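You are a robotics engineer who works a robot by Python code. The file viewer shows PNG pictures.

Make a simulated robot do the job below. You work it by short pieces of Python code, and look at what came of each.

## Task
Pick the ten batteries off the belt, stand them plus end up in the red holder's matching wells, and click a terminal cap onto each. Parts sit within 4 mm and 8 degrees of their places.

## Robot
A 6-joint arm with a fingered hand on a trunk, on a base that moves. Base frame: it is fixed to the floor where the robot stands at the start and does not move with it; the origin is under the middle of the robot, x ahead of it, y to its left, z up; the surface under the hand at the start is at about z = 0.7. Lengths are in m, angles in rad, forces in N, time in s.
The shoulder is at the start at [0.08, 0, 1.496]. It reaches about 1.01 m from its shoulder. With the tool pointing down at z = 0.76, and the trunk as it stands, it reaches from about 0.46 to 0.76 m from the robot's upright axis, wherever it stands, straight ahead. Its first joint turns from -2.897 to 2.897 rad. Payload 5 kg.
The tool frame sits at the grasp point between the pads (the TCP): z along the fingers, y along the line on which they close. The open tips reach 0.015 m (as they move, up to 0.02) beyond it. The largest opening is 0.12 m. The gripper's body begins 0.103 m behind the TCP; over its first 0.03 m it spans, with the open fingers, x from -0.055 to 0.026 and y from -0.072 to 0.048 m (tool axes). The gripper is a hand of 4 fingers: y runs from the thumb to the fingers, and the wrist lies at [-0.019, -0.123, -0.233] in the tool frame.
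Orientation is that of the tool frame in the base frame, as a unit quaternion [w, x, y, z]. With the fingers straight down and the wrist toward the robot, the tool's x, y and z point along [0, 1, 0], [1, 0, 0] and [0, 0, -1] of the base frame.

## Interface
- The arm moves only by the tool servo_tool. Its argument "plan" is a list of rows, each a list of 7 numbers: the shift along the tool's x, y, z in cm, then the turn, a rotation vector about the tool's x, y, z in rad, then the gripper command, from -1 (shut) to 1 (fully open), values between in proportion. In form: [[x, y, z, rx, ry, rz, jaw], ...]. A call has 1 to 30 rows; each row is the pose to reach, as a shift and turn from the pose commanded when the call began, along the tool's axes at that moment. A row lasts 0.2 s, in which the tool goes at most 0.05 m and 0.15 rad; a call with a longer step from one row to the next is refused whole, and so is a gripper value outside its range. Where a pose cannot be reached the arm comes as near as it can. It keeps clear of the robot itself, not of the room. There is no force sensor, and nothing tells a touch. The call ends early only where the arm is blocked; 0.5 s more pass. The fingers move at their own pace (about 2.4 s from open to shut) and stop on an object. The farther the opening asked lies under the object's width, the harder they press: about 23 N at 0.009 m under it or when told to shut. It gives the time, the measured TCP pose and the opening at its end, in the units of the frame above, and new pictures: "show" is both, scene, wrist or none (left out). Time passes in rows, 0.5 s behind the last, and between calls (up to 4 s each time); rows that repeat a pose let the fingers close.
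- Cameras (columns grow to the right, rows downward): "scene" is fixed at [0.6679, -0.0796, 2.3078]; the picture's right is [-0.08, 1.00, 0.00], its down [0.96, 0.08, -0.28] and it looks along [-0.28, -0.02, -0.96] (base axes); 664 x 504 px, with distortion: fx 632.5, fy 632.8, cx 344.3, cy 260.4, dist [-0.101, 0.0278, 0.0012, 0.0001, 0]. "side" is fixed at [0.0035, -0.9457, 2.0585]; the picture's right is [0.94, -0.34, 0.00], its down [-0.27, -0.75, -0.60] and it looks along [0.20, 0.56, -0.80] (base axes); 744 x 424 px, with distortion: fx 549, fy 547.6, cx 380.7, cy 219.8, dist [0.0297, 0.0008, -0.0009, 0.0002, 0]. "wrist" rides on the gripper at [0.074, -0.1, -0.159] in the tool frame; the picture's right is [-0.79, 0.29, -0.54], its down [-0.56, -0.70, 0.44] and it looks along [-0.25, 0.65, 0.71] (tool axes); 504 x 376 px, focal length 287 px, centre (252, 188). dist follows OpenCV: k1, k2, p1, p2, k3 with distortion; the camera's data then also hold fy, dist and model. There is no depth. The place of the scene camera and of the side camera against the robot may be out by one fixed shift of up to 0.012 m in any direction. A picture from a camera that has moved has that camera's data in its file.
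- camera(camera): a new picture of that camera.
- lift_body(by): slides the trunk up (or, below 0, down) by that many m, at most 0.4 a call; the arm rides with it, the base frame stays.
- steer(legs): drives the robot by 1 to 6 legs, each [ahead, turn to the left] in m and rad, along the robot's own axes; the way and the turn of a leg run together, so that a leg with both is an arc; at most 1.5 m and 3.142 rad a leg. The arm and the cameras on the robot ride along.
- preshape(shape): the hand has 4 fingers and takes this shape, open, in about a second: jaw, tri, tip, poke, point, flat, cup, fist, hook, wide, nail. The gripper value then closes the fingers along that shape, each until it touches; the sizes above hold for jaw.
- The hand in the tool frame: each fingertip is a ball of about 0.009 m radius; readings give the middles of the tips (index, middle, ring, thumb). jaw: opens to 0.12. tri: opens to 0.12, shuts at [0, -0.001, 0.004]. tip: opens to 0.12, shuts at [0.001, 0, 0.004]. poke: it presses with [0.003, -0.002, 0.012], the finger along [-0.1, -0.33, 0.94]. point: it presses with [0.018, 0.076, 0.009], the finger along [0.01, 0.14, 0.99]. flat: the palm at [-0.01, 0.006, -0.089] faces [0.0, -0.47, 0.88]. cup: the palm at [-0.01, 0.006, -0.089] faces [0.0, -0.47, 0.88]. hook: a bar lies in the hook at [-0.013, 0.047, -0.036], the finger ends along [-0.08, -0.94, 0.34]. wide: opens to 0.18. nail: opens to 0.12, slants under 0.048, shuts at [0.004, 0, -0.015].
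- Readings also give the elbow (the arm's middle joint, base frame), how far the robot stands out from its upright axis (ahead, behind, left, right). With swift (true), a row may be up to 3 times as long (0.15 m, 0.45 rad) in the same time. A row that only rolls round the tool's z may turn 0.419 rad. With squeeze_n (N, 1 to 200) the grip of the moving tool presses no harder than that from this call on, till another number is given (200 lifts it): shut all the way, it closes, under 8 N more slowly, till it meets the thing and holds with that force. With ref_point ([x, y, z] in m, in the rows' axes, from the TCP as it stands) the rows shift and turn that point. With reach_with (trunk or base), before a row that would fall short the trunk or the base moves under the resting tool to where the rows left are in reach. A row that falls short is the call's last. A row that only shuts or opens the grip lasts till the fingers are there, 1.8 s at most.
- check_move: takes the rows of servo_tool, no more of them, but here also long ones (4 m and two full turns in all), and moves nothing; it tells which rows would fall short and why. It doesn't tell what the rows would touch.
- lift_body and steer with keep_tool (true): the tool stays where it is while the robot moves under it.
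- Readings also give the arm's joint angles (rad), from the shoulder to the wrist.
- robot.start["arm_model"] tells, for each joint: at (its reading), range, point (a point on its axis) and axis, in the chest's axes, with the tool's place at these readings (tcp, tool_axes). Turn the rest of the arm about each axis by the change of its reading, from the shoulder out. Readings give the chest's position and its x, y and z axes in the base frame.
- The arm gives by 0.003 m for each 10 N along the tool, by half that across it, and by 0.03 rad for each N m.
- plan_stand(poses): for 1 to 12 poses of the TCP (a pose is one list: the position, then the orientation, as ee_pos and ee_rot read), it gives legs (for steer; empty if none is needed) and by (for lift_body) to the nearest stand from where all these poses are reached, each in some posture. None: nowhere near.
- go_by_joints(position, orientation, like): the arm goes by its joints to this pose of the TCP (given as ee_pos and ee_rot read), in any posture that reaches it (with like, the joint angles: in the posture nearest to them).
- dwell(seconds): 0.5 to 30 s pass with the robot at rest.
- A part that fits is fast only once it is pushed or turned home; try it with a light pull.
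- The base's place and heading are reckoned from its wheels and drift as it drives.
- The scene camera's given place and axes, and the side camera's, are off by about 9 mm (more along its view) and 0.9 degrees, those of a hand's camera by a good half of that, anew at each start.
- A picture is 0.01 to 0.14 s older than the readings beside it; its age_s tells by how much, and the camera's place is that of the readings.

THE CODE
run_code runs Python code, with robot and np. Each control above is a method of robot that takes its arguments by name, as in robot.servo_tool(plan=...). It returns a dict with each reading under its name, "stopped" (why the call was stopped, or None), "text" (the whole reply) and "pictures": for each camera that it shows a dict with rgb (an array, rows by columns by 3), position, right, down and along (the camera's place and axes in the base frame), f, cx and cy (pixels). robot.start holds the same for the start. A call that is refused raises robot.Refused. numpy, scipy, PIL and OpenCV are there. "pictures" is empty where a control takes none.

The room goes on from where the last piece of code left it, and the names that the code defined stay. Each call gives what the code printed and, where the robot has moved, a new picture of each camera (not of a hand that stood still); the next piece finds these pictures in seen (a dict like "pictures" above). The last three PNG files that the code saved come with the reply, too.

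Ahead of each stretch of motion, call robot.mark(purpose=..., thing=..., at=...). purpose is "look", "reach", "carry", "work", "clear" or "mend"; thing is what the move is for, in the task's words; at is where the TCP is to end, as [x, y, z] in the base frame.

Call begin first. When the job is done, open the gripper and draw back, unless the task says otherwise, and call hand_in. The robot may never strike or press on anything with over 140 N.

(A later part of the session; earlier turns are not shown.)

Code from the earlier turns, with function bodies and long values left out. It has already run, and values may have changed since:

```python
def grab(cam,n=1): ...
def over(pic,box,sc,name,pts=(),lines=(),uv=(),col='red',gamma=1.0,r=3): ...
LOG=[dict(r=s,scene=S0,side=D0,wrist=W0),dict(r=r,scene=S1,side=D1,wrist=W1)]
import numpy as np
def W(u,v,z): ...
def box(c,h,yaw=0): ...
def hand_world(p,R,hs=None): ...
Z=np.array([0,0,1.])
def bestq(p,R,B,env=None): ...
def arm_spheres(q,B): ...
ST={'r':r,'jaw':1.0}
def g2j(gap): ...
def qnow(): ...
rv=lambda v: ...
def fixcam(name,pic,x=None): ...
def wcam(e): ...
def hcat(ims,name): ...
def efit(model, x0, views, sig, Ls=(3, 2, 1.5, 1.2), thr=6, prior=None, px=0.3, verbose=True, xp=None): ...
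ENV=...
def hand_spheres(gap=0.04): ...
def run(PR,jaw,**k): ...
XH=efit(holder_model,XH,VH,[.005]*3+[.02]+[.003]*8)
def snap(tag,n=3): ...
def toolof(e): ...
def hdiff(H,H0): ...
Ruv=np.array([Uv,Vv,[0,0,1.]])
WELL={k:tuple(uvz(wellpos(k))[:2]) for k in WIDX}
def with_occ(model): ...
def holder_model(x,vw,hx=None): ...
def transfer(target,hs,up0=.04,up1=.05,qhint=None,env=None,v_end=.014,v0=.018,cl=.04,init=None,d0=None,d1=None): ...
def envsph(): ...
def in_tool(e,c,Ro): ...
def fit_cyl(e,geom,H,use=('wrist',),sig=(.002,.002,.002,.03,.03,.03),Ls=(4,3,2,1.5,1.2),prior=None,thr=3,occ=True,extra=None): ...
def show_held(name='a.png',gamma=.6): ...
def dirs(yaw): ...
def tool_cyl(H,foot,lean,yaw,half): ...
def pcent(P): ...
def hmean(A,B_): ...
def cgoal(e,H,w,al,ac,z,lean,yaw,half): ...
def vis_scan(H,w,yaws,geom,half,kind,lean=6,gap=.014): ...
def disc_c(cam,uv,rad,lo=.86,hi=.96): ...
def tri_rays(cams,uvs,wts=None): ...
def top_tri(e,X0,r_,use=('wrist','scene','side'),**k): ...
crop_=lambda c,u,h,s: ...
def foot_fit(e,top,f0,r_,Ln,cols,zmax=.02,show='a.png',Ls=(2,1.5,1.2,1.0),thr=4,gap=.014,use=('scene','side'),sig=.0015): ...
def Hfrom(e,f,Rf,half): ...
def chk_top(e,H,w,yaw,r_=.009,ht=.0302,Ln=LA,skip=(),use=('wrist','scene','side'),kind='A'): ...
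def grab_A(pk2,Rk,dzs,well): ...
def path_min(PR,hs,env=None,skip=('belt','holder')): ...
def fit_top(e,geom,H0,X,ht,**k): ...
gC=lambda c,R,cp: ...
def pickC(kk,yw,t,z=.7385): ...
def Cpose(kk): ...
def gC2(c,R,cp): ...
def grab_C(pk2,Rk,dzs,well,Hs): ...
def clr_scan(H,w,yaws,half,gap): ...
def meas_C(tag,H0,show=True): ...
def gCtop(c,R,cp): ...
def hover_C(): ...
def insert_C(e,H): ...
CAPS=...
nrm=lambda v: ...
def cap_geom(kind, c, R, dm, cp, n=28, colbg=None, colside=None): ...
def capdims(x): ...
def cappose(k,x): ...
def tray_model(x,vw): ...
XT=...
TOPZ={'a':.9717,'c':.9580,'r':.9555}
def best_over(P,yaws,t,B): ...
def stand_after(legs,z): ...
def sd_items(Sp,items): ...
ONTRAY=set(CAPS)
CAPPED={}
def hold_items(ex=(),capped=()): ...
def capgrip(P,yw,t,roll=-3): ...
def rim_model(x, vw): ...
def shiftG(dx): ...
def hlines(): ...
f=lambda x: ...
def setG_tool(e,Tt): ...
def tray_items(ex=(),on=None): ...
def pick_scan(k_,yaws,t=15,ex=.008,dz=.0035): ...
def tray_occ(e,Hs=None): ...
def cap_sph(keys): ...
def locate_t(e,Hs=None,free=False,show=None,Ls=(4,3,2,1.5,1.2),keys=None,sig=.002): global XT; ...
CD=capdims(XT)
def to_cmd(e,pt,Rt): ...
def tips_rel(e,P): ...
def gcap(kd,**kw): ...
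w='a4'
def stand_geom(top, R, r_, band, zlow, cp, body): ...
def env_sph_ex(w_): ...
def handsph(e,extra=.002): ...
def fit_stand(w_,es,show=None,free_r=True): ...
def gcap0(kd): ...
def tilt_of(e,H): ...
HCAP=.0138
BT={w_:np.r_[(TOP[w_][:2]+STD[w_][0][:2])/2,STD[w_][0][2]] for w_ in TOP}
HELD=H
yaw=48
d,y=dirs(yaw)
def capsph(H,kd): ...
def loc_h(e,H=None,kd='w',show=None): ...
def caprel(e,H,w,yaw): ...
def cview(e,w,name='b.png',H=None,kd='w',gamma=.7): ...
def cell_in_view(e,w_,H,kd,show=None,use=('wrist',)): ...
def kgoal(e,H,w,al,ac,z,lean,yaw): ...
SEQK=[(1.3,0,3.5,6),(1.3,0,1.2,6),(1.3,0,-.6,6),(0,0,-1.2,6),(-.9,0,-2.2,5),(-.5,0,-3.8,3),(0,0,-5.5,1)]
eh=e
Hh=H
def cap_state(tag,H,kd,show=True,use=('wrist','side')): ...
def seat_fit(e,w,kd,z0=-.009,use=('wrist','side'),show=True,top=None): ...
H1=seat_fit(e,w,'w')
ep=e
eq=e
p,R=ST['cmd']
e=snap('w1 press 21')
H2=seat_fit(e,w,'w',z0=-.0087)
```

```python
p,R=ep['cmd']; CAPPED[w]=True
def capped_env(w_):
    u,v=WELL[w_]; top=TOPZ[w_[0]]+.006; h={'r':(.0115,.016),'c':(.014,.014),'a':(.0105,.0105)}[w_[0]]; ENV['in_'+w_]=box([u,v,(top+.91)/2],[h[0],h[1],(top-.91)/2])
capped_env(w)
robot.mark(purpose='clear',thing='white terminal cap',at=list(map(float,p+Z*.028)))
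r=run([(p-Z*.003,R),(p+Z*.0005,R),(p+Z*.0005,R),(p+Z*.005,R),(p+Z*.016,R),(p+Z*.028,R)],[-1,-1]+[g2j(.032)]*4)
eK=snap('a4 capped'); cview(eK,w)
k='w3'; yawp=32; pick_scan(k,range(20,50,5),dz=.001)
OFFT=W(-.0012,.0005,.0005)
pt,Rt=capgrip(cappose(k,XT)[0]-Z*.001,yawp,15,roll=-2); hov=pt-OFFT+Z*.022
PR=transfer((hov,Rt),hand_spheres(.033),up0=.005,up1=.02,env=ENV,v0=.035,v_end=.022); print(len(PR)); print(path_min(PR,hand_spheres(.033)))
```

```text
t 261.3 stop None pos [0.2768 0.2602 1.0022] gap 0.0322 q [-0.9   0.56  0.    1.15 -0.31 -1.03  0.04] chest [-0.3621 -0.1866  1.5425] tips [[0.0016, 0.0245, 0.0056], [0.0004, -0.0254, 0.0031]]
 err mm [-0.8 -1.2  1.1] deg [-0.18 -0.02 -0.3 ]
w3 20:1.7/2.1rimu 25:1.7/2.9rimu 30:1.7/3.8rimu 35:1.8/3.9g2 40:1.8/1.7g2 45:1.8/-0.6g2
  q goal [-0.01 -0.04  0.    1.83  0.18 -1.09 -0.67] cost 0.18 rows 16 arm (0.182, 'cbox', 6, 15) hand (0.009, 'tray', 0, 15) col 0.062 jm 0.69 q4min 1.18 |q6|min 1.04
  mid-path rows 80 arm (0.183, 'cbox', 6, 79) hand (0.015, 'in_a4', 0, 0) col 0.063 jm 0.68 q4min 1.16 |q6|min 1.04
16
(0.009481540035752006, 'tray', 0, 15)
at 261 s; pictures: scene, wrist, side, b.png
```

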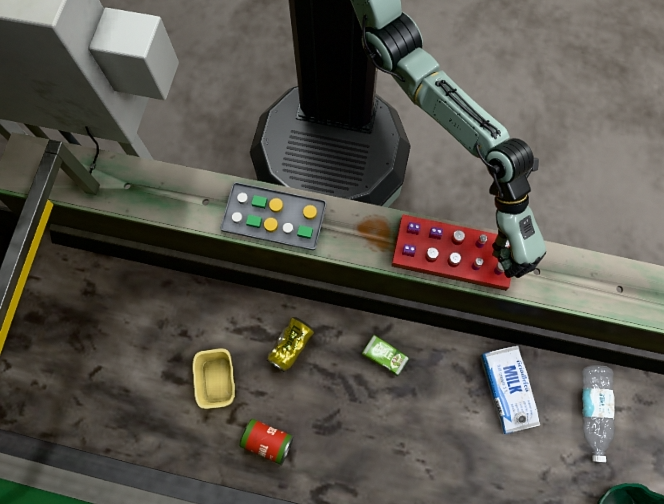

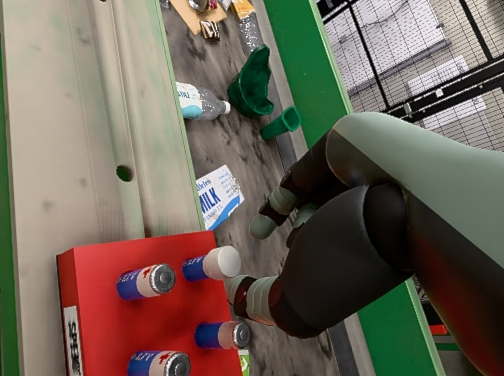

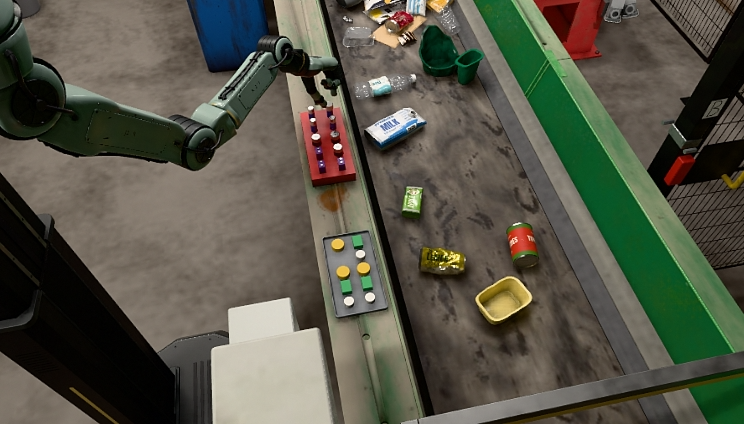

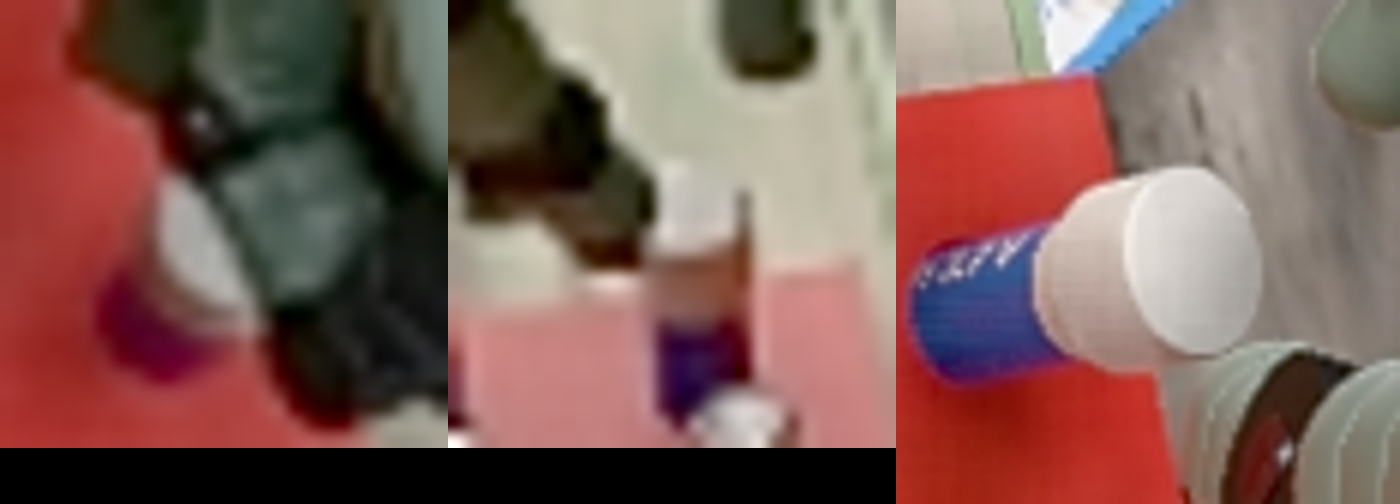

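```python
NAME={'w':'white terminal cap','y':'yellow terminal cap','g':'green terminal cap'}
def pick_cap(k,yawp,PR,gap,t=15,roll=-2,sq=14,dy=0):
    kd=CAPS[k][2]; P,Rc=cappose(k,XT); robot.mark(purpose='reach',thing=NAME[kd],at=list(map(float,P+Z*.003)))
    run(PR,g2j(gap)); e=snap(k+' hover'); locate_t(e,Ls=(5,4,3,2,1.5,1.2),show='c.png')
    H0=in_tool(e,P,Rc); H1=fit_cyl(e,gcap0(kd),H0,use=('wrist',),Ls=(2,1.5,1.2),sig=(.001,.001,.0002,.002,.002,.03)); dP=toolof(e)[1]@(H1['c']-H0['c']); print('  own cap offset',np.round(1000*Ruv@dP,1))
    assert np.linalg.norm(dP)<.0015 and np.linalg.norm(toolof(e)[0]-e['cmd'][0])<.005
    pt,Rt=capgrip(P-Z*.0017,yawp,t,roll=roll); pk,Rk=to_cmd(e,pt+Rt[:,1]*dy,Rt); h=ST['cmd'][0][2]-pk[2]
    r=run([(pk+Z*dz,Rk) for dz in (h*.72,h*.38,h*.13,.0006,0)]+[(pk,Rk)],[g2j(gap)]*5+[-1],squeeze_n=sq)
    ONTRAY.discard(k); e0=snap(k+' shut'); e0['contact']=True
    locate_t(e0,Hs=[np.r_[0,0,.009,CD[kd][1]+.003]],Ls=(4,3,2,1.5,1.2))
    H0=in_tool(e0,P,Rc); H1=fit_cyl(e0,gcap0(kd),H0,use=('wrist','side'),Ls=(2.5,2,1.5,1.2),sig=(.001,.001,.0004,.015,.015,.05)); print(hdiff(H1,H0)); show_held('a.png')
    globals()['yawp']=yawp; print(tips_rel(e0,toolof(e0)[0]+toolof(e0)[1]@H1['c']))
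    return e0,H1
e0,H=pick_cap(k,yawp,PR,.032)
```

```text
t 265.0 stop None pos [ 0.2071 -0.2266  0.9443] gap 0.0322 q [-0.   -0.06  0.    1.84  0.18 -1.08 -0.67] chest [-0.3622 -0.1868  1.5425] tips [[0.0016, 0.0245, 0.0056], [0.0004, -0.0254, 0.0031]]
 err mm [-3.9 -0.5  2.3] deg [-0.03 -0.13 -0.18]
  fit [(171, 0.24)]
  locate_t corr mm [ 1.1  1.9 -0.8] [ 1.7  0.5 -0.4] sd [0.1  0.06 0.13] tool-cmd [-2.6  1.7  0.6]
  fit [(44, 0.26)]
  own cap offset [-0.2  0.2 -0. ]
t 267.4 stop None pos [ 0.2097 -0.229   0.9206] gap 0.0143 q [-0.01 -0.05  0.    1.77  0.18 -1.02 -0.68] chest [-0.3626 -0.1868  1.5425] tips [[0.0019, 0.0137, 0.0056], [-0.0008, -0.0222, 0.0041]]
 err mm [-2.6 -1.5  1.4] deg [-0.14 -0.08 -0.11]
  fit [(128, 0.26)]
  locate_t corr mm [ 0.   2.9 -0.3] [ 0.9  2.2 -0.2] sd [0.11 0.06 0.12] tool-cmd [-2.1  0.9  0.9]
  fit [(37, 0.3), (32, 0.25)]
c [ 0.002  -0.0037  0.0024] d_mm [ 0.9 -2.7 -0. ] d_deg [ 0.2 -1.3 -1. ]
[[  0.9  17.5  -2.6]
 [  3.3 -18.4  -1.5]]
at 267 s; pictures: scene, wrist, side, c.png, a.png
```

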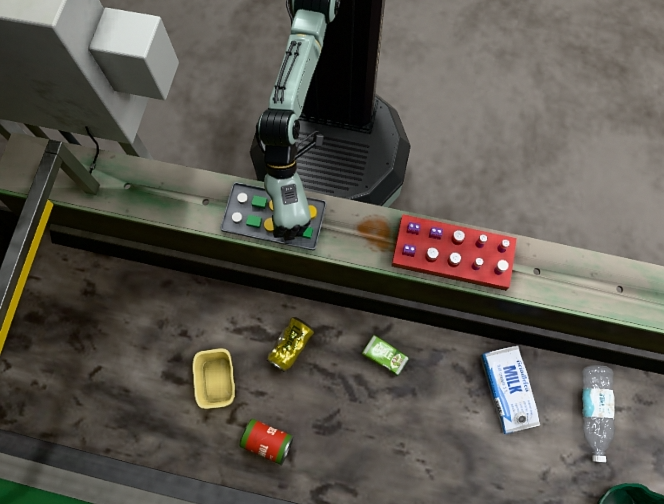

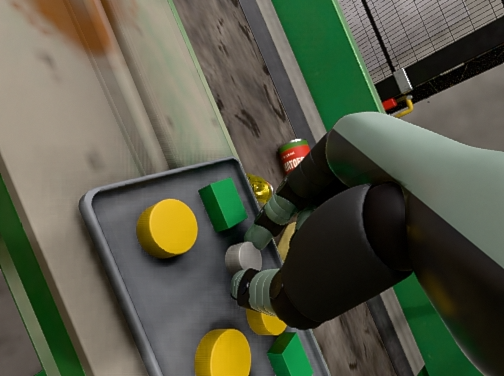

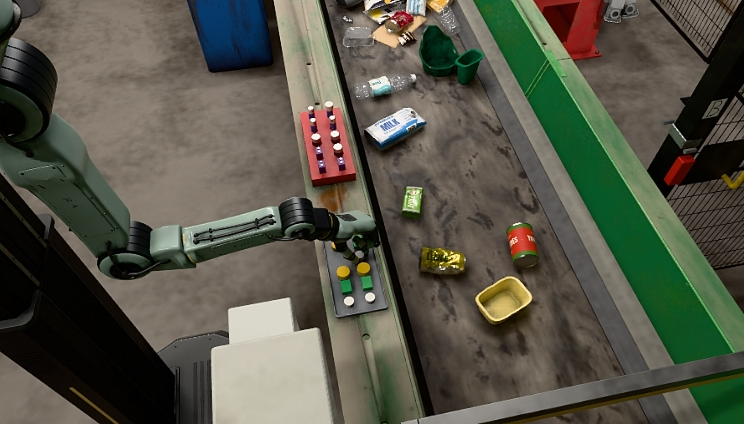

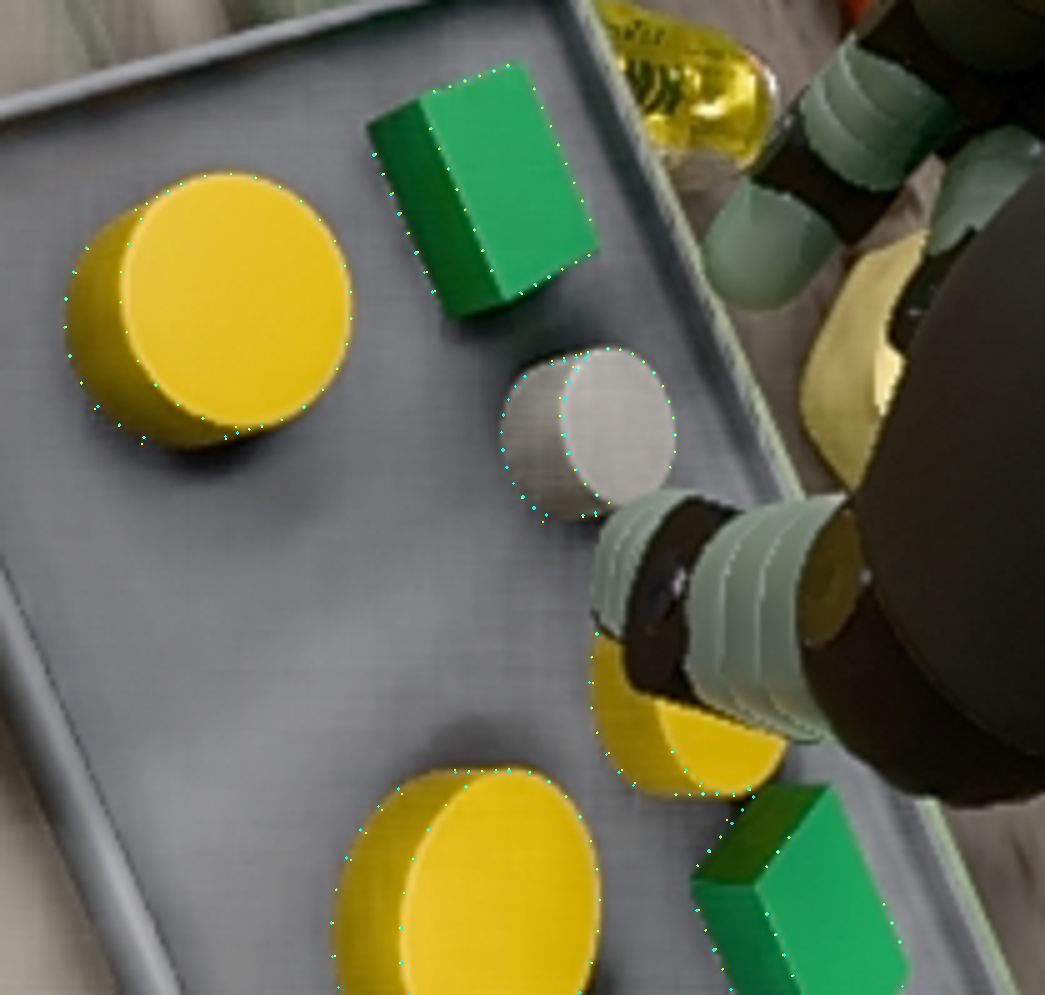

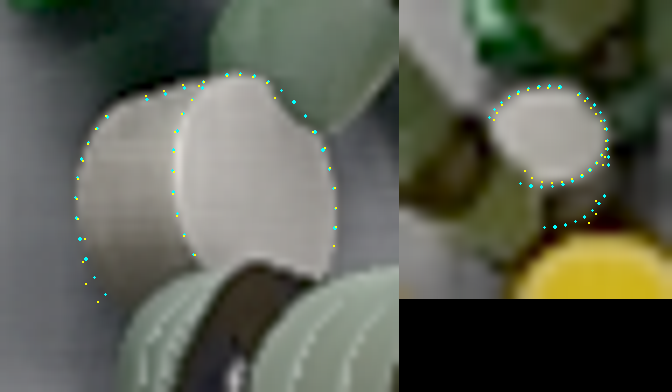

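```python
OFFK=W(-.0018,0,.0012)
def cap_hover(w_,yaw_,H,kd,lean=6,al=.0015,z=.006):
    global w,yaw,d,y,HELD
    w,yaw=w_,yaw_; d,y=dirs(yaw); HELD=H
    pt,Rt=tool_cyl(H,BT[w]+d*al+Z*z,lean,yaw,HCAP); robot.mark(purpose='carry',thing=NAME[kd],at=list(map(float,pt-Z*(z+.0087))))
    hs=np.r_[hand_spheres(2*CD[kd][0]),capsph(H,kd)]
    PR=transfer((pt-OFFK,Rt),hs,up0=.028,up1=.025,v0=.014); pm=path_min(PR[3:-3],hs); print(len(PR),pm); assert pm[0]>.004
    run(PR,-1); e=snap('over '+w); loc_h(e,H,kd)
    H1=fit_cyl(e,gcap0(kd),H,use=('wrist','side'),Ls=(2.5,2,1.5,1.2),sig=(.001,.001,.0006,.03,.03,.04)); print(hdiff(H1,H)); print(caprel(e,H1,w,yaw),'|',caprel(e,H,w,yaw)); show_held('a.png'); cview(e,w)
    if w[0]!='r': cell_in_view(e,w,H1,kd,use=('wrist','side'))
    return e,H1
H0=H; e,H=cap_hover('a3',42,H0,'w')
```

```text
q goal [-0.92  0.48  0.    1.27 -0.26 -1.11  0.19] cost 0.19 rows 19 arm (0.181, 'tray', 6, 0) hand (-0.018, 'tray', 54, 0) col 0.062 jm 0.69 q4min 1.27 |q6|min 1.04
  mid-path rows 80 arm (0.182, 'cbox', 6, 0) hand (0.007, 'tray', 54, 0) col 0.063 jm 0.69 q4min 1.33 |q6|min 1.11
19 (0.020237247645871956, 'tray', 54, 0)
t 271.6 stop None pos [0.2274 0.2657 0.9924] gap 0.0147 q [-0.93  0.47  0.    1.28 -0.27 -1.1   0.2 ] chest [-0.3621 -0.1865  1.5425] tips [[0.0019, 0.0137, 0.0056], [0.0002, -0.0225, 0.0041]]
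 err mm [-2.8  0.  -0.3] deg [ 0.  -0.2 -0.4]
  locate n 76 corr mm [1.5 1.1 0.8] [ 0.3  0.3 -0.8] sd [0.36 0.15 0.68] tool-cmd [-1.   0.3  0.7]
  fit [(36, 0.38), (34, 0.36)]
c [ 0.0025 -0.0032  0.003 ] d_mm [0.5 0.5 0.6] d_deg [ 0.4  0.6 -0.1]
rim along,across,z mm [1.3 1.2 4.8] lean [6.4 0.1] | rim along,across,z mm [1.8 0.8 5.5] lean [ 5.8 -0.2]
  fit [(39, 0.5), (24, 0.21)]
  cell top shift (along,across,z) [-0.1 -0.3 -0.1] lean [-0.3 -0.8] sd [0.24 0.15 0.22]
at 272 s; pictures: scene, wrist, side, a.png, b.png
```

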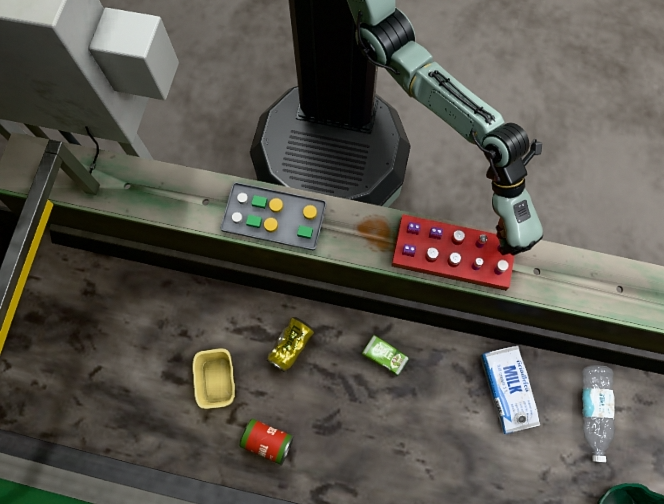

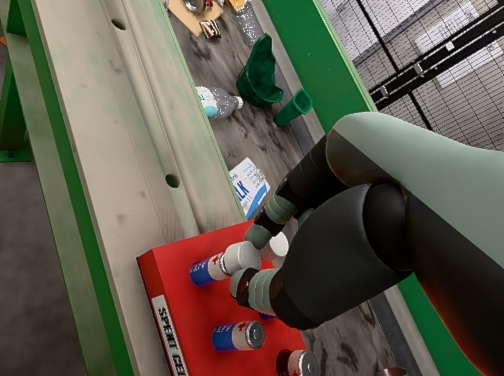

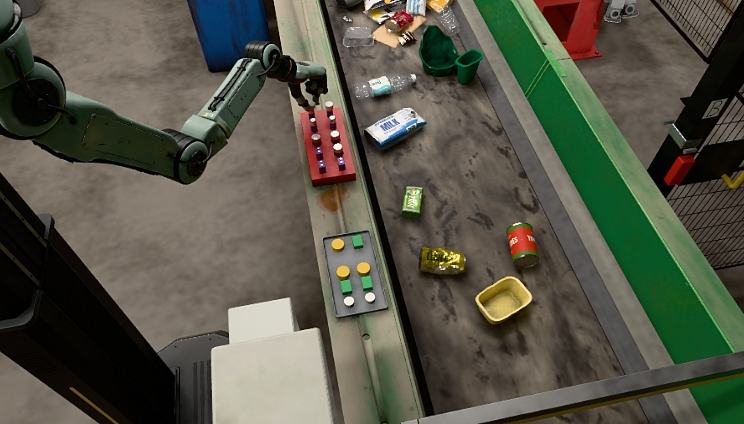

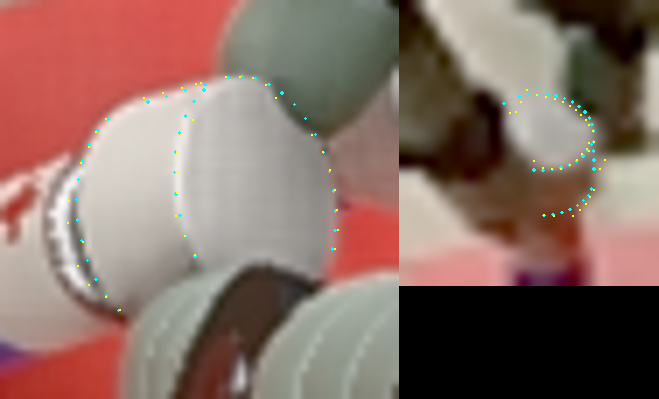

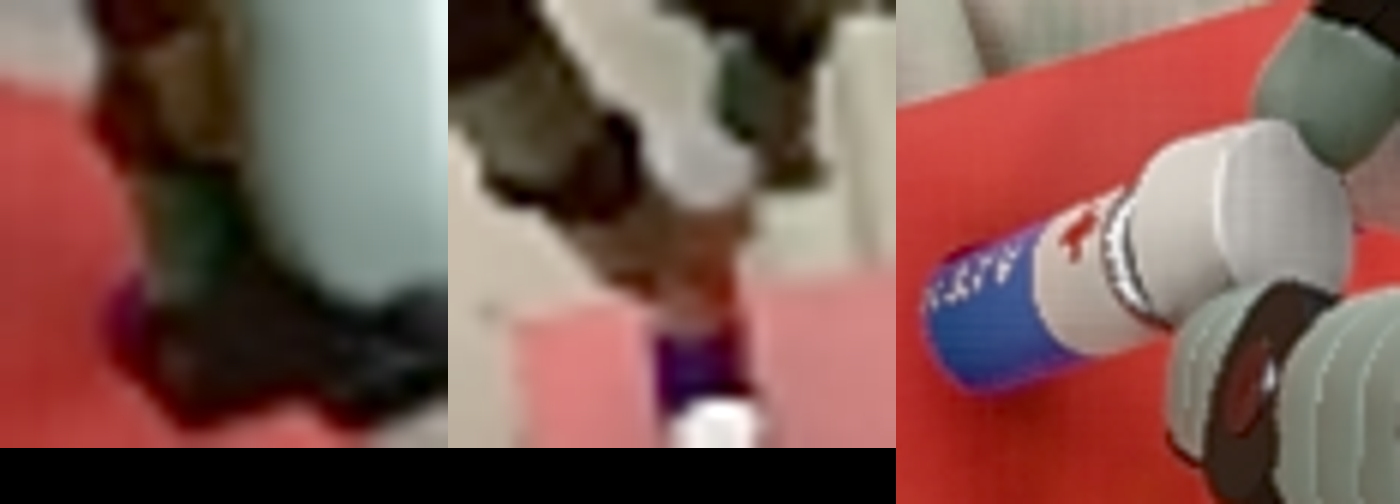

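```python
def cap_hook(e,H,kd,seq=None,dc=np.zeros(3)):
    global eh,Hh
    eh,Hh=e,H; BT[w]=BT[w]+dc
    run([kgoal(eh,Hh,w,*s,yaw) for s in (seq or SEQK)],-1)
    e,H1=cap_state('on 5 '+w,H,kd); p_,R_=toolof(e); z=(p_+R_@(H1['c']-H1['R'][:,2]*HCAP)-BT[w])[2]; return e,H1,z
def cap_press(kd,zs=(-8,-10.5,-13,-15),z0=-.0087,sq=20):
    robot.mark(purpose='work',thing=NAME[kd],at=list(map(float,kgoal(eh,Hh,w,0,0,1000*z0,0,yaw)[0])))
    run([kgoal(eh,Hh,w,0,0,z,0,yaw) for z in zs],-1,squeeze_n=sq)
    ep=snap('press '+w); ep['contact']=True; loc_h(ep,Hh,kd); H1=seat_fit(ep,w,kd,z0=z0)
    de=(toolof(ep)[0]-ep['cmd'][0])[2]-(toolof(eh)[0]-eh['cmd'][0])[2]; print('  deflection mm %.1f'%(1000*de)); return ep,H1,max(de,0)
def cap_pull(ep,H1,de,kd,up=.0055):
    p,R=ep['cmd']; run([(p+Z*(de+up)*t,R) for t in (.4,.8,1)],-1)
    e=snap('pull '+w); loc_h(e,H1,kd); H2=fit_cyl(e,gcap0(kd),H1,use=('wrist','side'),Ls=(2.5,2,1.5,1.2),sig=(.001,.001,.001,.02,.02,.03)); print('  pull',hdiff(H2,H1),caprel(e,H2,w,yaw))
    hcat([over(wcam(x_),(185,215,295,305),8,None,gamma=.7) for x_ in (ep,e)],'b.png'); return e,H2
def band_z(e,w_,Hc,kd,z0=0.):
    t=w_[0]; zl,body={'a':(.038,nrm([-.8,0,.5])),'c':(.024,nrm([-1,-.3,-.3]))}[t]; r0={'a':.0088,'c':.0132}[t]; band={'a':.016,'c':.0116}[t]
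    p_,R_=toolof(e); ax=R_@Hc['R'][:,2]; X0=p_+R_@Hc['c']-ax*.0051
    vs=[dict(cam=wcam(e),occ=np.r_[handsph(e),env_sph_ex(w_),hand_world(*toolof(e),capsph(Hc,kd))-[0,0,0,.001]])]
    m=with_occ(lambda x,vw:stand_geom(x[:3],rv([x[3],x[4],0]),r0,band,zl,vw['cam']['position'],body))
    x=efit(m,np.r_[X0,0,0],vs,[.0003,.0003,.003,.01,.01],Ls=(4,3,2,1.5,1.2),thr=5,verbose=False); print('  cell top under cap top %.1f mm; cell raised %.1f mm; n %d'%(1000*(X0[2]+.0051-x[2]),1000*(x[2]-BT[w_][2]),len(vs[0]['obs'][0]))); return X0[2]+.0051-x[2]
H=hmean(H,H0)
e,H1,z=cap_hook(e,H,'w',dc=-y*.0002); print(z)
if z<-.0038:
    ep,H1,de=cap_press('w'); g1=band_z(ep,w,H1,'w'); e,H2=cap_pull(ep,H1,de,'w'); g2=band_z(e,w,H2,'w')
```

```text
t 273.4 stop None pos [0.226  0.2664 0.9825] gap 0.0147 q [-0.97  0.48  0.    1.23 -0.38 -1.09  0.23] chest [-0.3621 -0.1863  1.5425] tips [[0.0019, 0.0137, 0.0056], [0.0002, -0.0225, 0.0041]]
 err mm [-1.5 -1.1  0.2] deg [ 0.01 -0.4  -0.32]
  locate n 75 corr mm [0.  1.2 0.3] [ 0.6  0.6 -0.9] sd [0.4  0.12 0.64] tool-cmd [-0.6  0.1  0.7]
  fit [(35, 0.26), (33, 0.56)]
c [ 0.0026 -0.0034  0.0026] d_mm [ 0.4  0.1 -0.1] d_deg [-1.1  0.2  0.3]
rim along,across,z mm [ 0.   0.6 -5.5] lean [ 1.2 -1.2] | rim along,across,z mm [ 0.4  0.2 -5.5] lean [ 0.9 -0.1]
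-0.005529178646251021
t 274.6 stop None pos [0.2271 0.2682 0.9759] gap 0.0146 q [-0.97  0.49  0.    1.2  -0.39 -1.08  0.24] chest [-0.3622 -0.1869  1.5425] tips [[0.0052, 0.013, 0.0045], [-0.0033, -0.0198, 0.0035]]
 err mm [-0.2  0.4  3.1] deg [ 0.15 -0.13 -0.25]
  locate n 73 corr mm [0.4 1.9 0.2] [ 0.4  0.  -0.7] sd [0.4  0.11 0.62] tool-cmd [-0.4  1.1  3.4]
  fit [(35, 0.23), (25, 0.42)]
  seat: rim along,across,z mm [-1.4  0.9 -8.7] lean [ 1.1 -1.8] in hand [ 0.0023 -0.0039 -0.0011]
  deflection mm 2.7
  cell top under cap top 5.1 mm; cell raised 0.0 mm; n 28
t 276.1 stop None pos [0.2248 0.2652 0.9821] gap 0.0129 q [-0.97  0.49  0.    1.22 -0.39 -1.1   0.23] chest [-0.3622 -0.1866  1.5425] tips [[0.0013, 0.0121, 0.0045], [0.0046, -0.0182, 0.0031]]
 err mm [-2.5 -2.6  1.1] deg [-0.14  0.29 -0.31]
  locate n 79 corr mm [1.1 2.4 0.9] [ 0.5 -0.1 -0.8] sd [0.4  0.12 0.63] tool-cmd [-0.4 -0.4  1.5]
  fit [(22, 0.58), (17, 0.56)]
  pull c [ 0.0037 -0.0064 -0.0037] d_mm [ 1.4 -2.5 -2.6] d_deg [-0.8  0.3  0.6] rim along,across,z mm [-2.4 -2.6 -0.2] lean [ 1.4 -2.5]
  cell top under cap top 5.5 mm; cell raised 8.1 mm; n 14
at 276 s; pictures: scene, wrist, side, a.png, b.png
```

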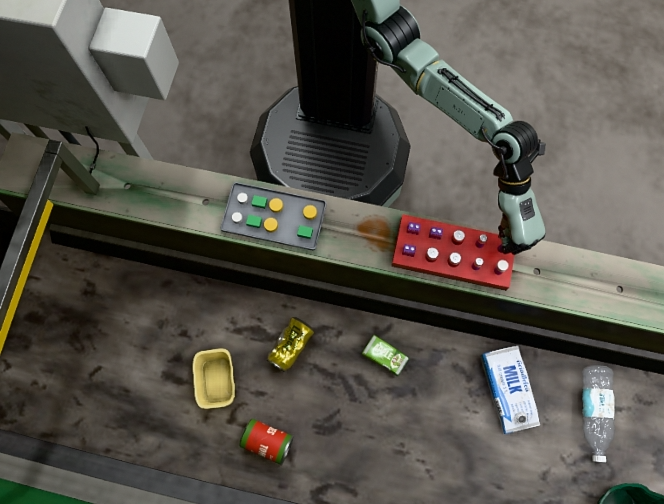

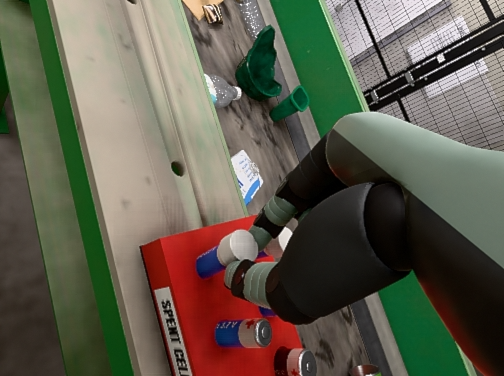

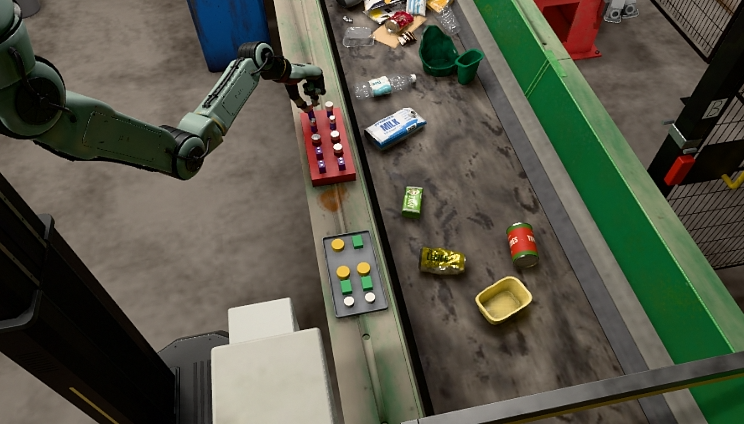

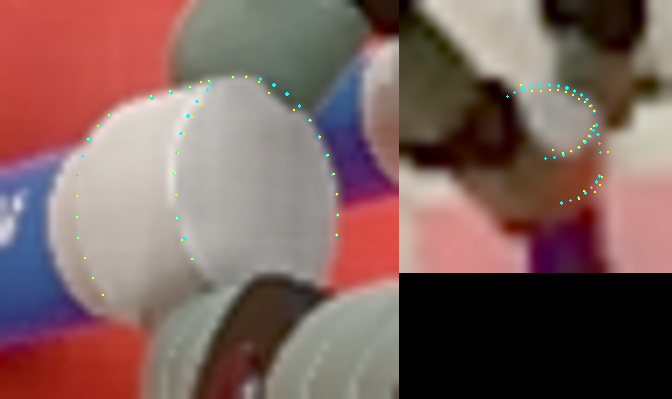

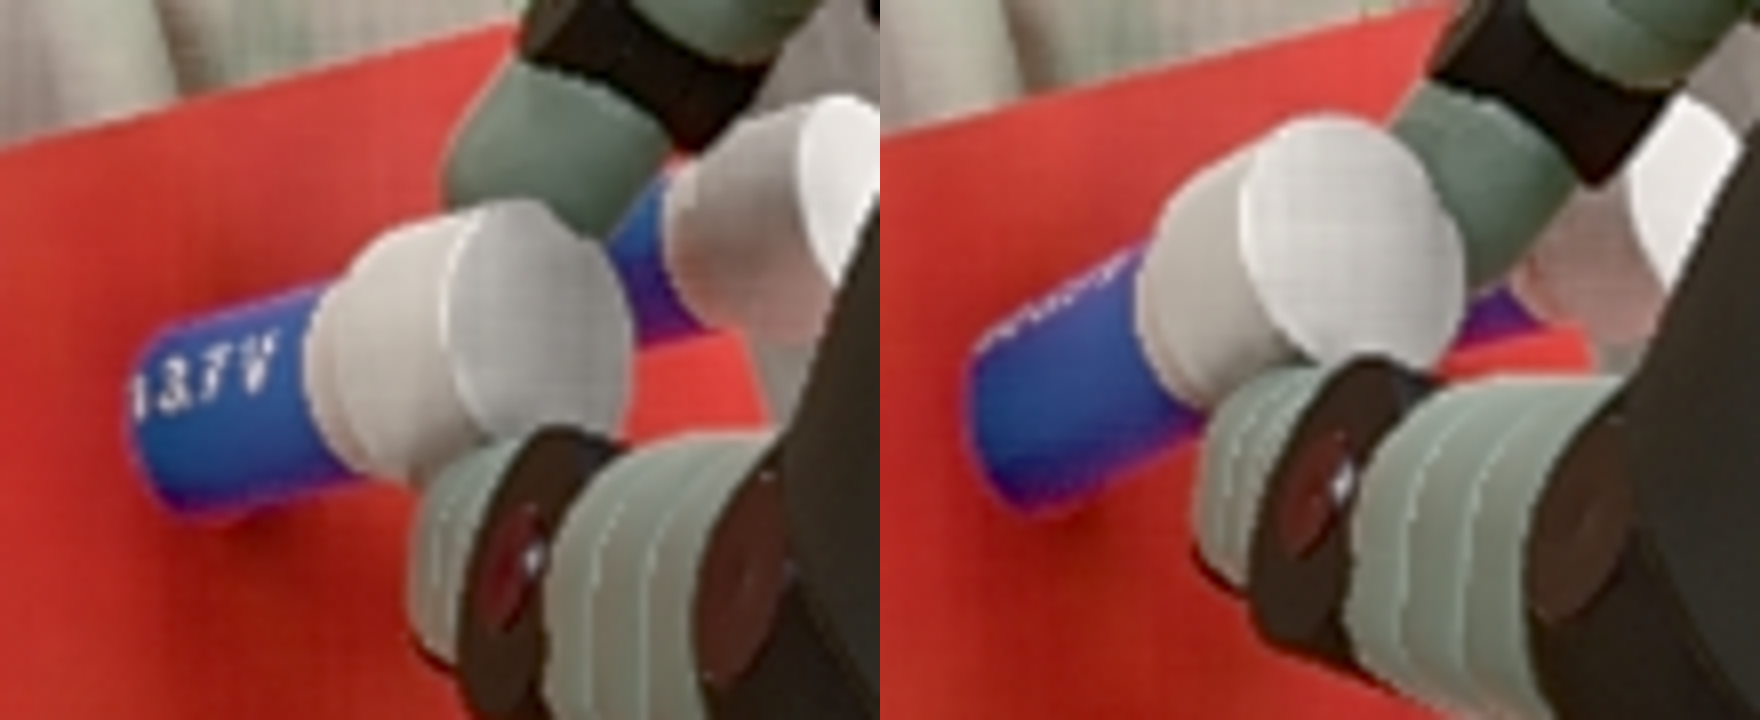

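```python
p,R=ST['cmd']; robot.mark(purpose='mend',thing='white terminal cap',at=list(map(float,p-Z*.004)))
r=run([(p-Z*.002-d*.001,R),(p-Z*.004-d*.001,R),(p-Z*.004-d*.001,R)],g2j(.033),squeeze_n=10)
e=snap('a3 released'); loc_h(e,H1,'w'); H2=seat_fit(e,w,'w',z0=-.0087); band_z(e,w,H2,'w'); cview(e,w)
yawp=yaw; print(tips_rel(e,toolof(e)[0]+toolof(e)[1]@H2['c']))
```

```text
t 277.3 stop None pos [0.2256 0.2672 0.9783] gap 0.0326 q [-0.97  0.49  0.    1.2  -0.39 -1.08  0.24] chest [-0.362  -0.1863  1.5425] tips [[0.0013, 0.0243, 0.0053], [0.0035, -0.0275, 0.0033]]
 err mm [-1.1 -1.4  1.3] deg [-0.01  0.09 -0.18]
  locate n 74 corr mm [-0.1  1.5  0.1] [ 0.3 -0.2 -0.6] sd [0.35 0.11 0.54] tool-cmd [-0.5  0.4  0.4]
  fit [(47, 0.29), (38, 0.22)]
  seat: rim along,across,z mm [ 1.2  1.8 -9. ] lean [-1.5 -0.6] in hand [ 0.0003 -0.0022  0.0011]
  cell top under cap top 5.2 mm; cell raised -0.4 mm; n 30
[[  0.   26.7  -3.4]
 [ -2.5 -25.2  -3.8]]
at 277 s; pictures: scene, wrist, side, a.png, b.png
```

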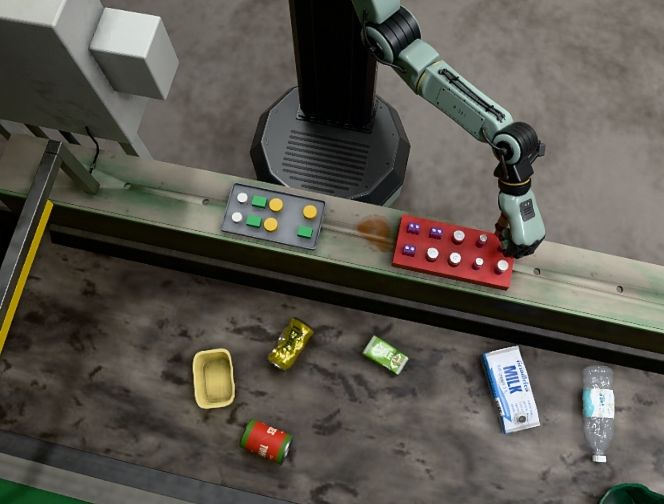

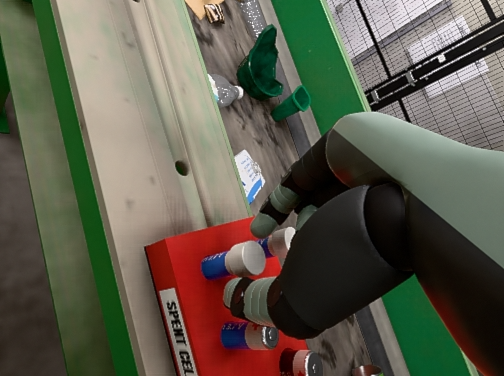

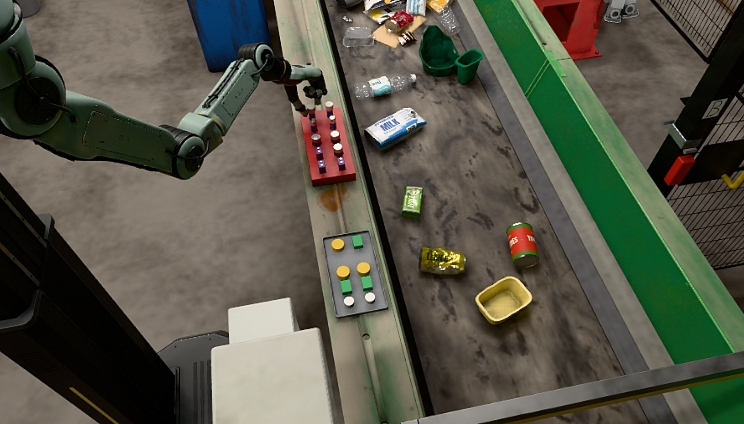

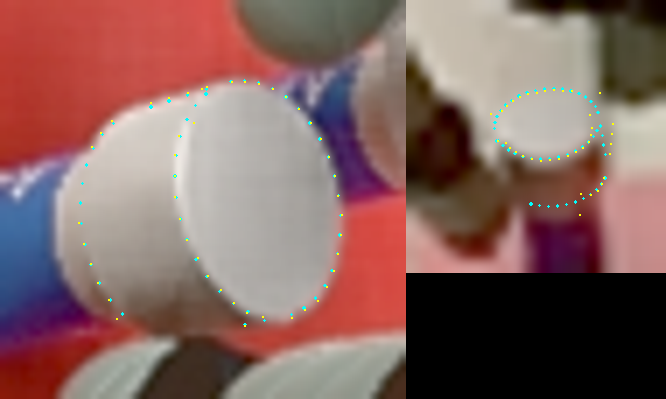

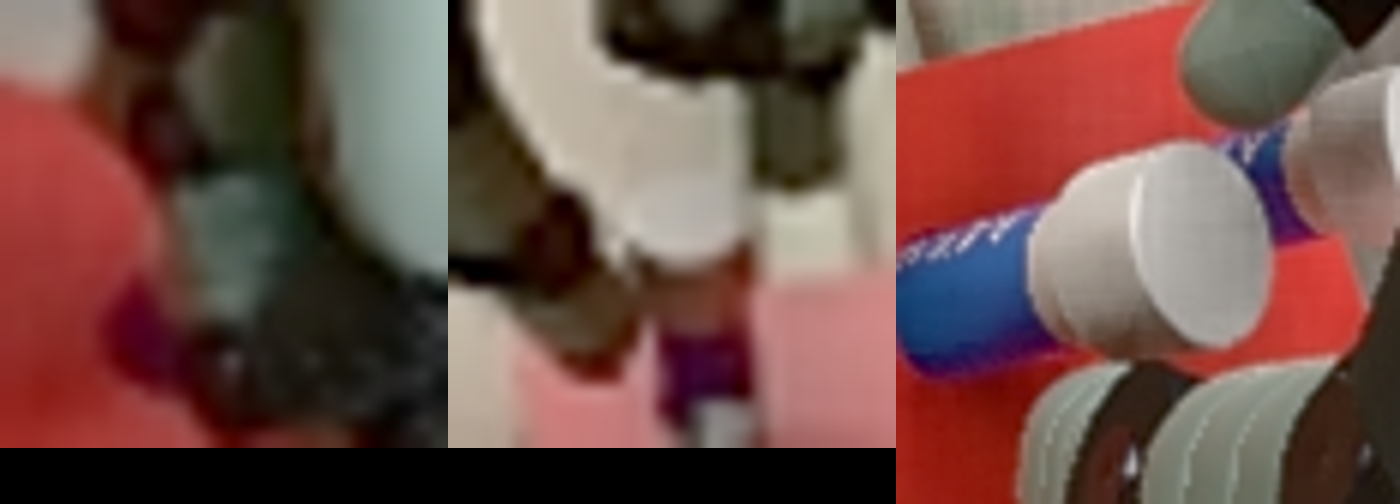

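```python
p,R=ST['cmd']; p=p+d*.0005-Z*.0007; robot.mark(purpose='work',thing='white terminal cap',at=list(map(float,p+Z*.004)))
r=run([(p,R),(p,R)],[g2j(.033),-1],squeeze_n=9)
ep=snap('a3 regrip'); loc_h(ep,H2,'w'); H1=seat_fit(ep,w,'w',z0=-.0087,top=BT[w]+d*.001+y*.0015); band_z(ep,w,H1,'w')
e,H2=cap_pull(ep,H1,0,'w',up=.005); band_z(e,w,H2,'w')
def holder_check():
    S_=fixcam('scene',grab('scene',4)[0]); D_=fixcam('side',grab('side',4)[0]); occ=np.r_[handsph(LOG[-1],.012),arm_spheres(qnow(),ST['base']),envsph()]
    vs=[dict(cam=c,occ=occ,skip=tuple(WELL)) for c in (S_,D_)]
    x=efit(with_occ(holder_model),XH,vs,[.002,.002,0,.02]+[0]*8,Ls=(2,1.5,1.2,1),thr=5); print('holder shift',np.round(1000*Ruv@(x-XH)[:3],2),'yaw mrad',round(1000*(x-XH)[3],1))
holder_check()
```

```text
t 278.8 stop None pos [0.226  0.267  0.9754] gap 0.0197 q [-0.97  0.49  0.    1.2  -0.39 -1.08  0.24] chest [-0.3619 -0.1864  1.5425] tips [[0.0016, 0.0168, 0.0049], [-0.0006, -0.0208, 0.0031]]
 err mm [-1.  -1.2 -0.9] deg [-0.1   0.13 -0.29]
  locate n 76 corr mm [1.  2.1 0.4] [ 0.3 -0.3 -0.4] sd [0.4  0.11 0.61] tool-cmd [-0.3  0.  -0.4]
  fit [(38, 0.4), (38, 0.47)]
  seat: rim along,across,z mm [ 0.1  2.6 -8.6] lean [0.3 1.1] in hand [ 0.0014 -0.0008 -0.0011]
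  cell top under cap top 5.5 mm; cell raised -0.3 mm; n 25
t 279.9 stop None pos [0.2245 0.2678 0.9808] gap 0.0194 q [-0.97  0.48  0.    1.22 -0.39 -1.09  0.23] chest [-0.3618 -0.1863  1.5425] tips [[0.0016, 0.0168, 0.0049], [-0.0006, -0.0208, 0.0031]]
 err mm [-2.5 -0.4 -0.5] deg [ 0.    0.08 -0.28]
  locate n 78 corr mm [1.2 2.1 1. ] [ 0.4 -0.4 -0.4] sd [0.34 0.12 0.54] tool-cmd [-0.7 -0.2  0.8]
  fit [(40, 0.23), (35, 0.48)]
  pull c [ 0.0018 -0.0007 -0.0012] d_mm [ 0.4  0.1 -0.1] d_deg [ 0.7 -0.5 -0.4] rim along,across,z mm [-0.2  2.1 -2.4] lean [-0.3  1.8]
  cell top under cap top 5.4 mm; cell raised 6.0 mm; n 25
  fit [(158, 0.22), (152, 0.22)]
holder shift [0.03 0.44 0.  ] yaw mrad 0.9
at 280 s; pictures: scene, wrist, side, a.png, b.png
```

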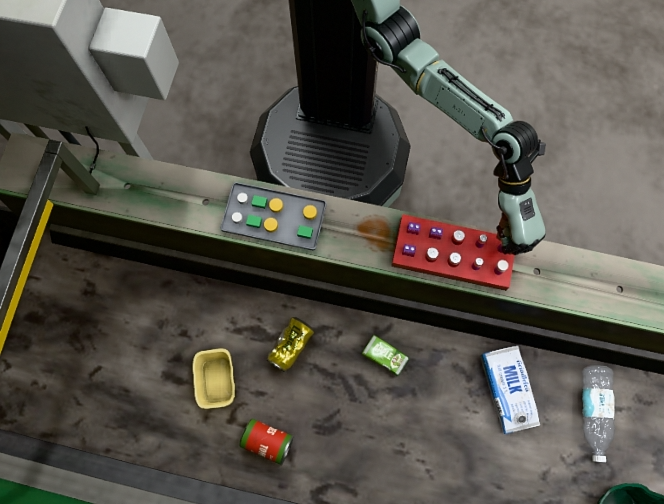

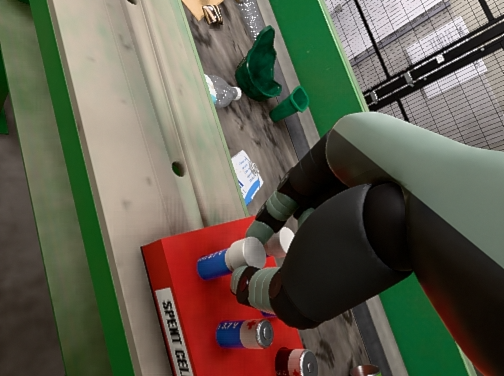

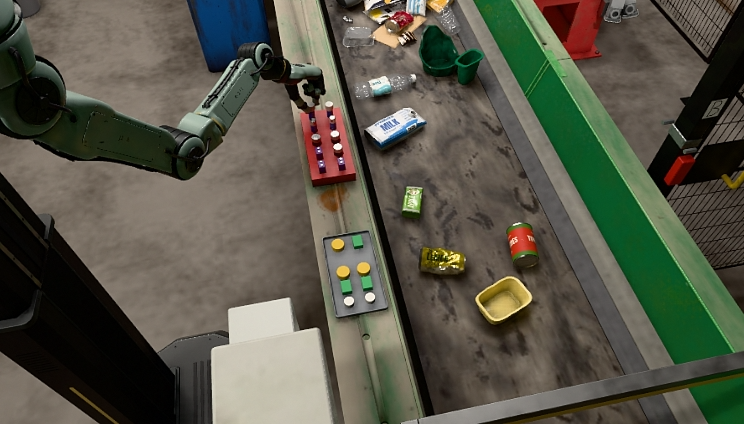

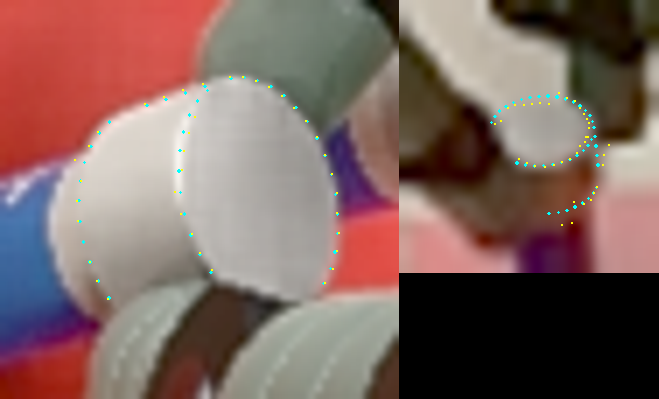

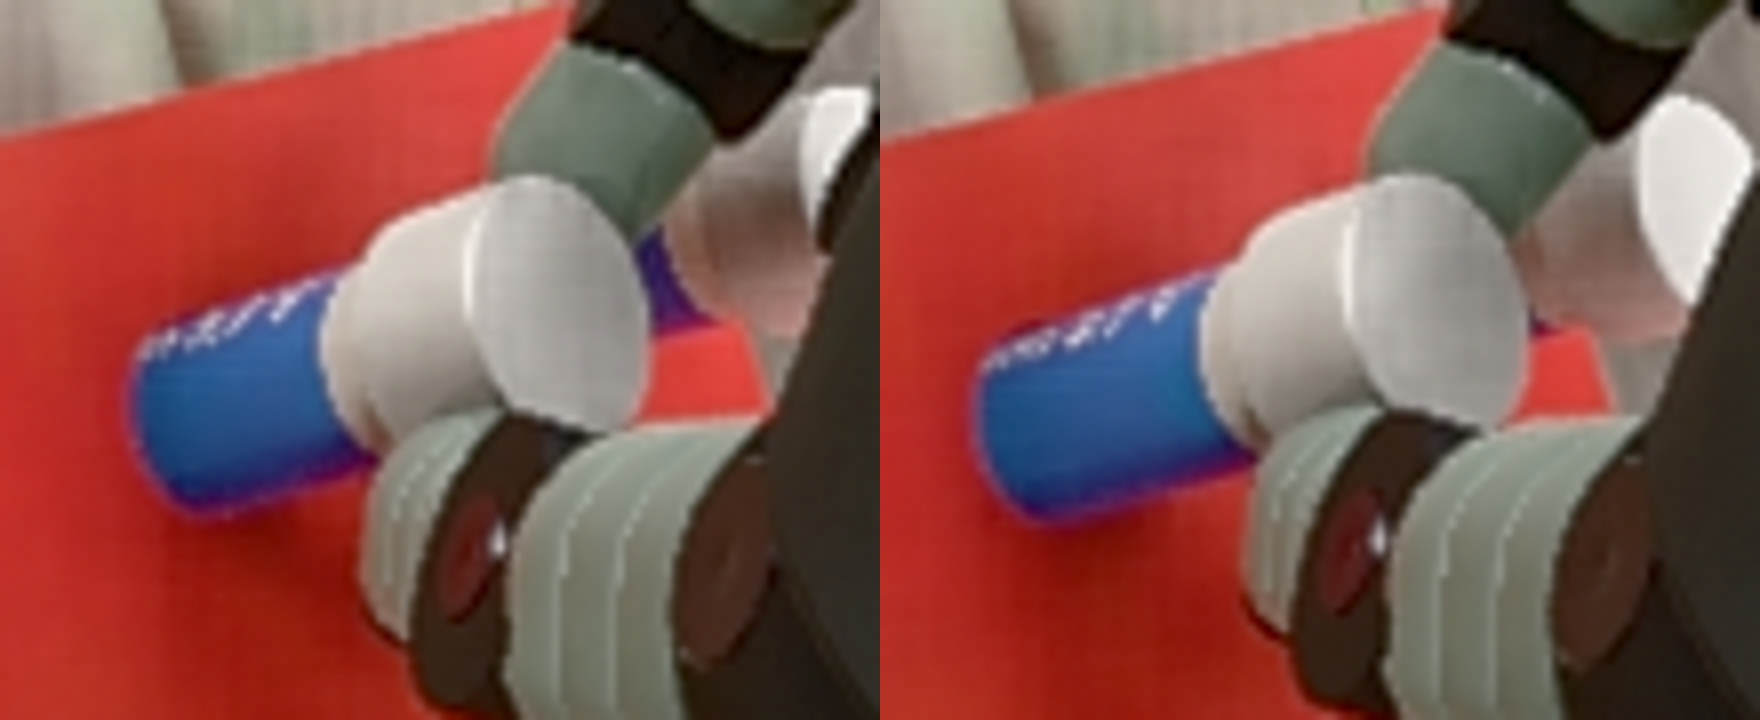

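```python
def cap_leave(ep,de,kd,gap,up=.028,dxy=np.zeros(3)):
    p,R=ep['cmd']; p=p+Z*de; robot.mark(purpose='clear',thing=NAME[kd],at=list(map(float,p+Z*up)))
    run([(p+Z*.002,R),(p-Z*.0007,R),(p-Z*.0007,R),(p+Z*.004+dxy*.3,R),(p+Z*up*.55+dxy*.7,R),(p+Z*up+dxy,R)],[-1,-1]+[g2j(gap)]*4)
    CAPPED[w]=True; capped_env(w); e=snap(w+' capped'); cview(e,w); return e
eK=cap_leave(ep,0,'w',.032)
pick_scan('y1',range(-60,91,10),dz=.0017,ex=.007)
def place_scan(w_,kd,yaws,ex=.007,t=15,zs=(.0035,.000)):
    o=[]; gap=2*CD[kd][0]
    for yw in yaws:
        cs=[]
        for g_,dz in ((gap-.003,-.001),(gap+ex,0)):
            p,R=capgrip(np.r_[BT[w_][:2],BT[w_][2]+.0051-.005+dz],yw,t,roll=-2); cs.append(sd_items(hand_world(p,R,hand_spheres(g_)),hold_items((w_,),list(CAPPED))))
        o.append('%d:%.1f/%.1f%s/%.1f%s'%(yw,bestq(p,R,ST['base'])[0],1000*cs[0][0],cs[0][1],1000*cs[1][0],cs[1][1]))
    print(w_,' '.join(o))
TOPZ['c']=.9564; place_scan('c3','y',range(30,61,5))
```

```text
t 282.2 stop None pos [0.2255 0.2668 1.0053] gap 0.0325 q [-0.97  0.49  0.    1.28 -0.38 -1.15  0.2 ] chest [-0.3622 -0.1866  1.5425] tips [[0.0011, 0.025, 0.0049], [0.0011, -0.0271, 0.0035]]
 err mm [-1.5 -1.4  1. ] deg [-0.02  0.1  -0.02]
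y1 -60:1.0/-2.3rimv -50:1.4/0.4rimv -40:2.0/3.2g2 -30:2.0/0.2g2 -20:1.8/-1.2g2 -10:1.7/-1.9rimu 0:1.5/-2.1rimu 10:1.2/-1.6rimu 20:1.1/-0.3rimu 30:1.1/1.8rimu 40:1.1/2.3rimv 50:1.3/-0.7rimv 60:1.6/-2.8rimv 70:1.8/-3.9rimv 80:1.9/-4.2rimv 90:2.1/-4.3rimv
c3 30:2.7/8.5c2/6.6c2 35:2.6/10.1c2/8.9c2 40:2.6/12.0c2/11.5c2 45:2.6/8.9a2/9.8a2 50:2.6/5.9a2/6.6a2 55:2.6/3.2a2/3.6a2 60:2.7/1.0a2/1.2a2
at 282 s; pictures: scene, wrist, side, b.png
```

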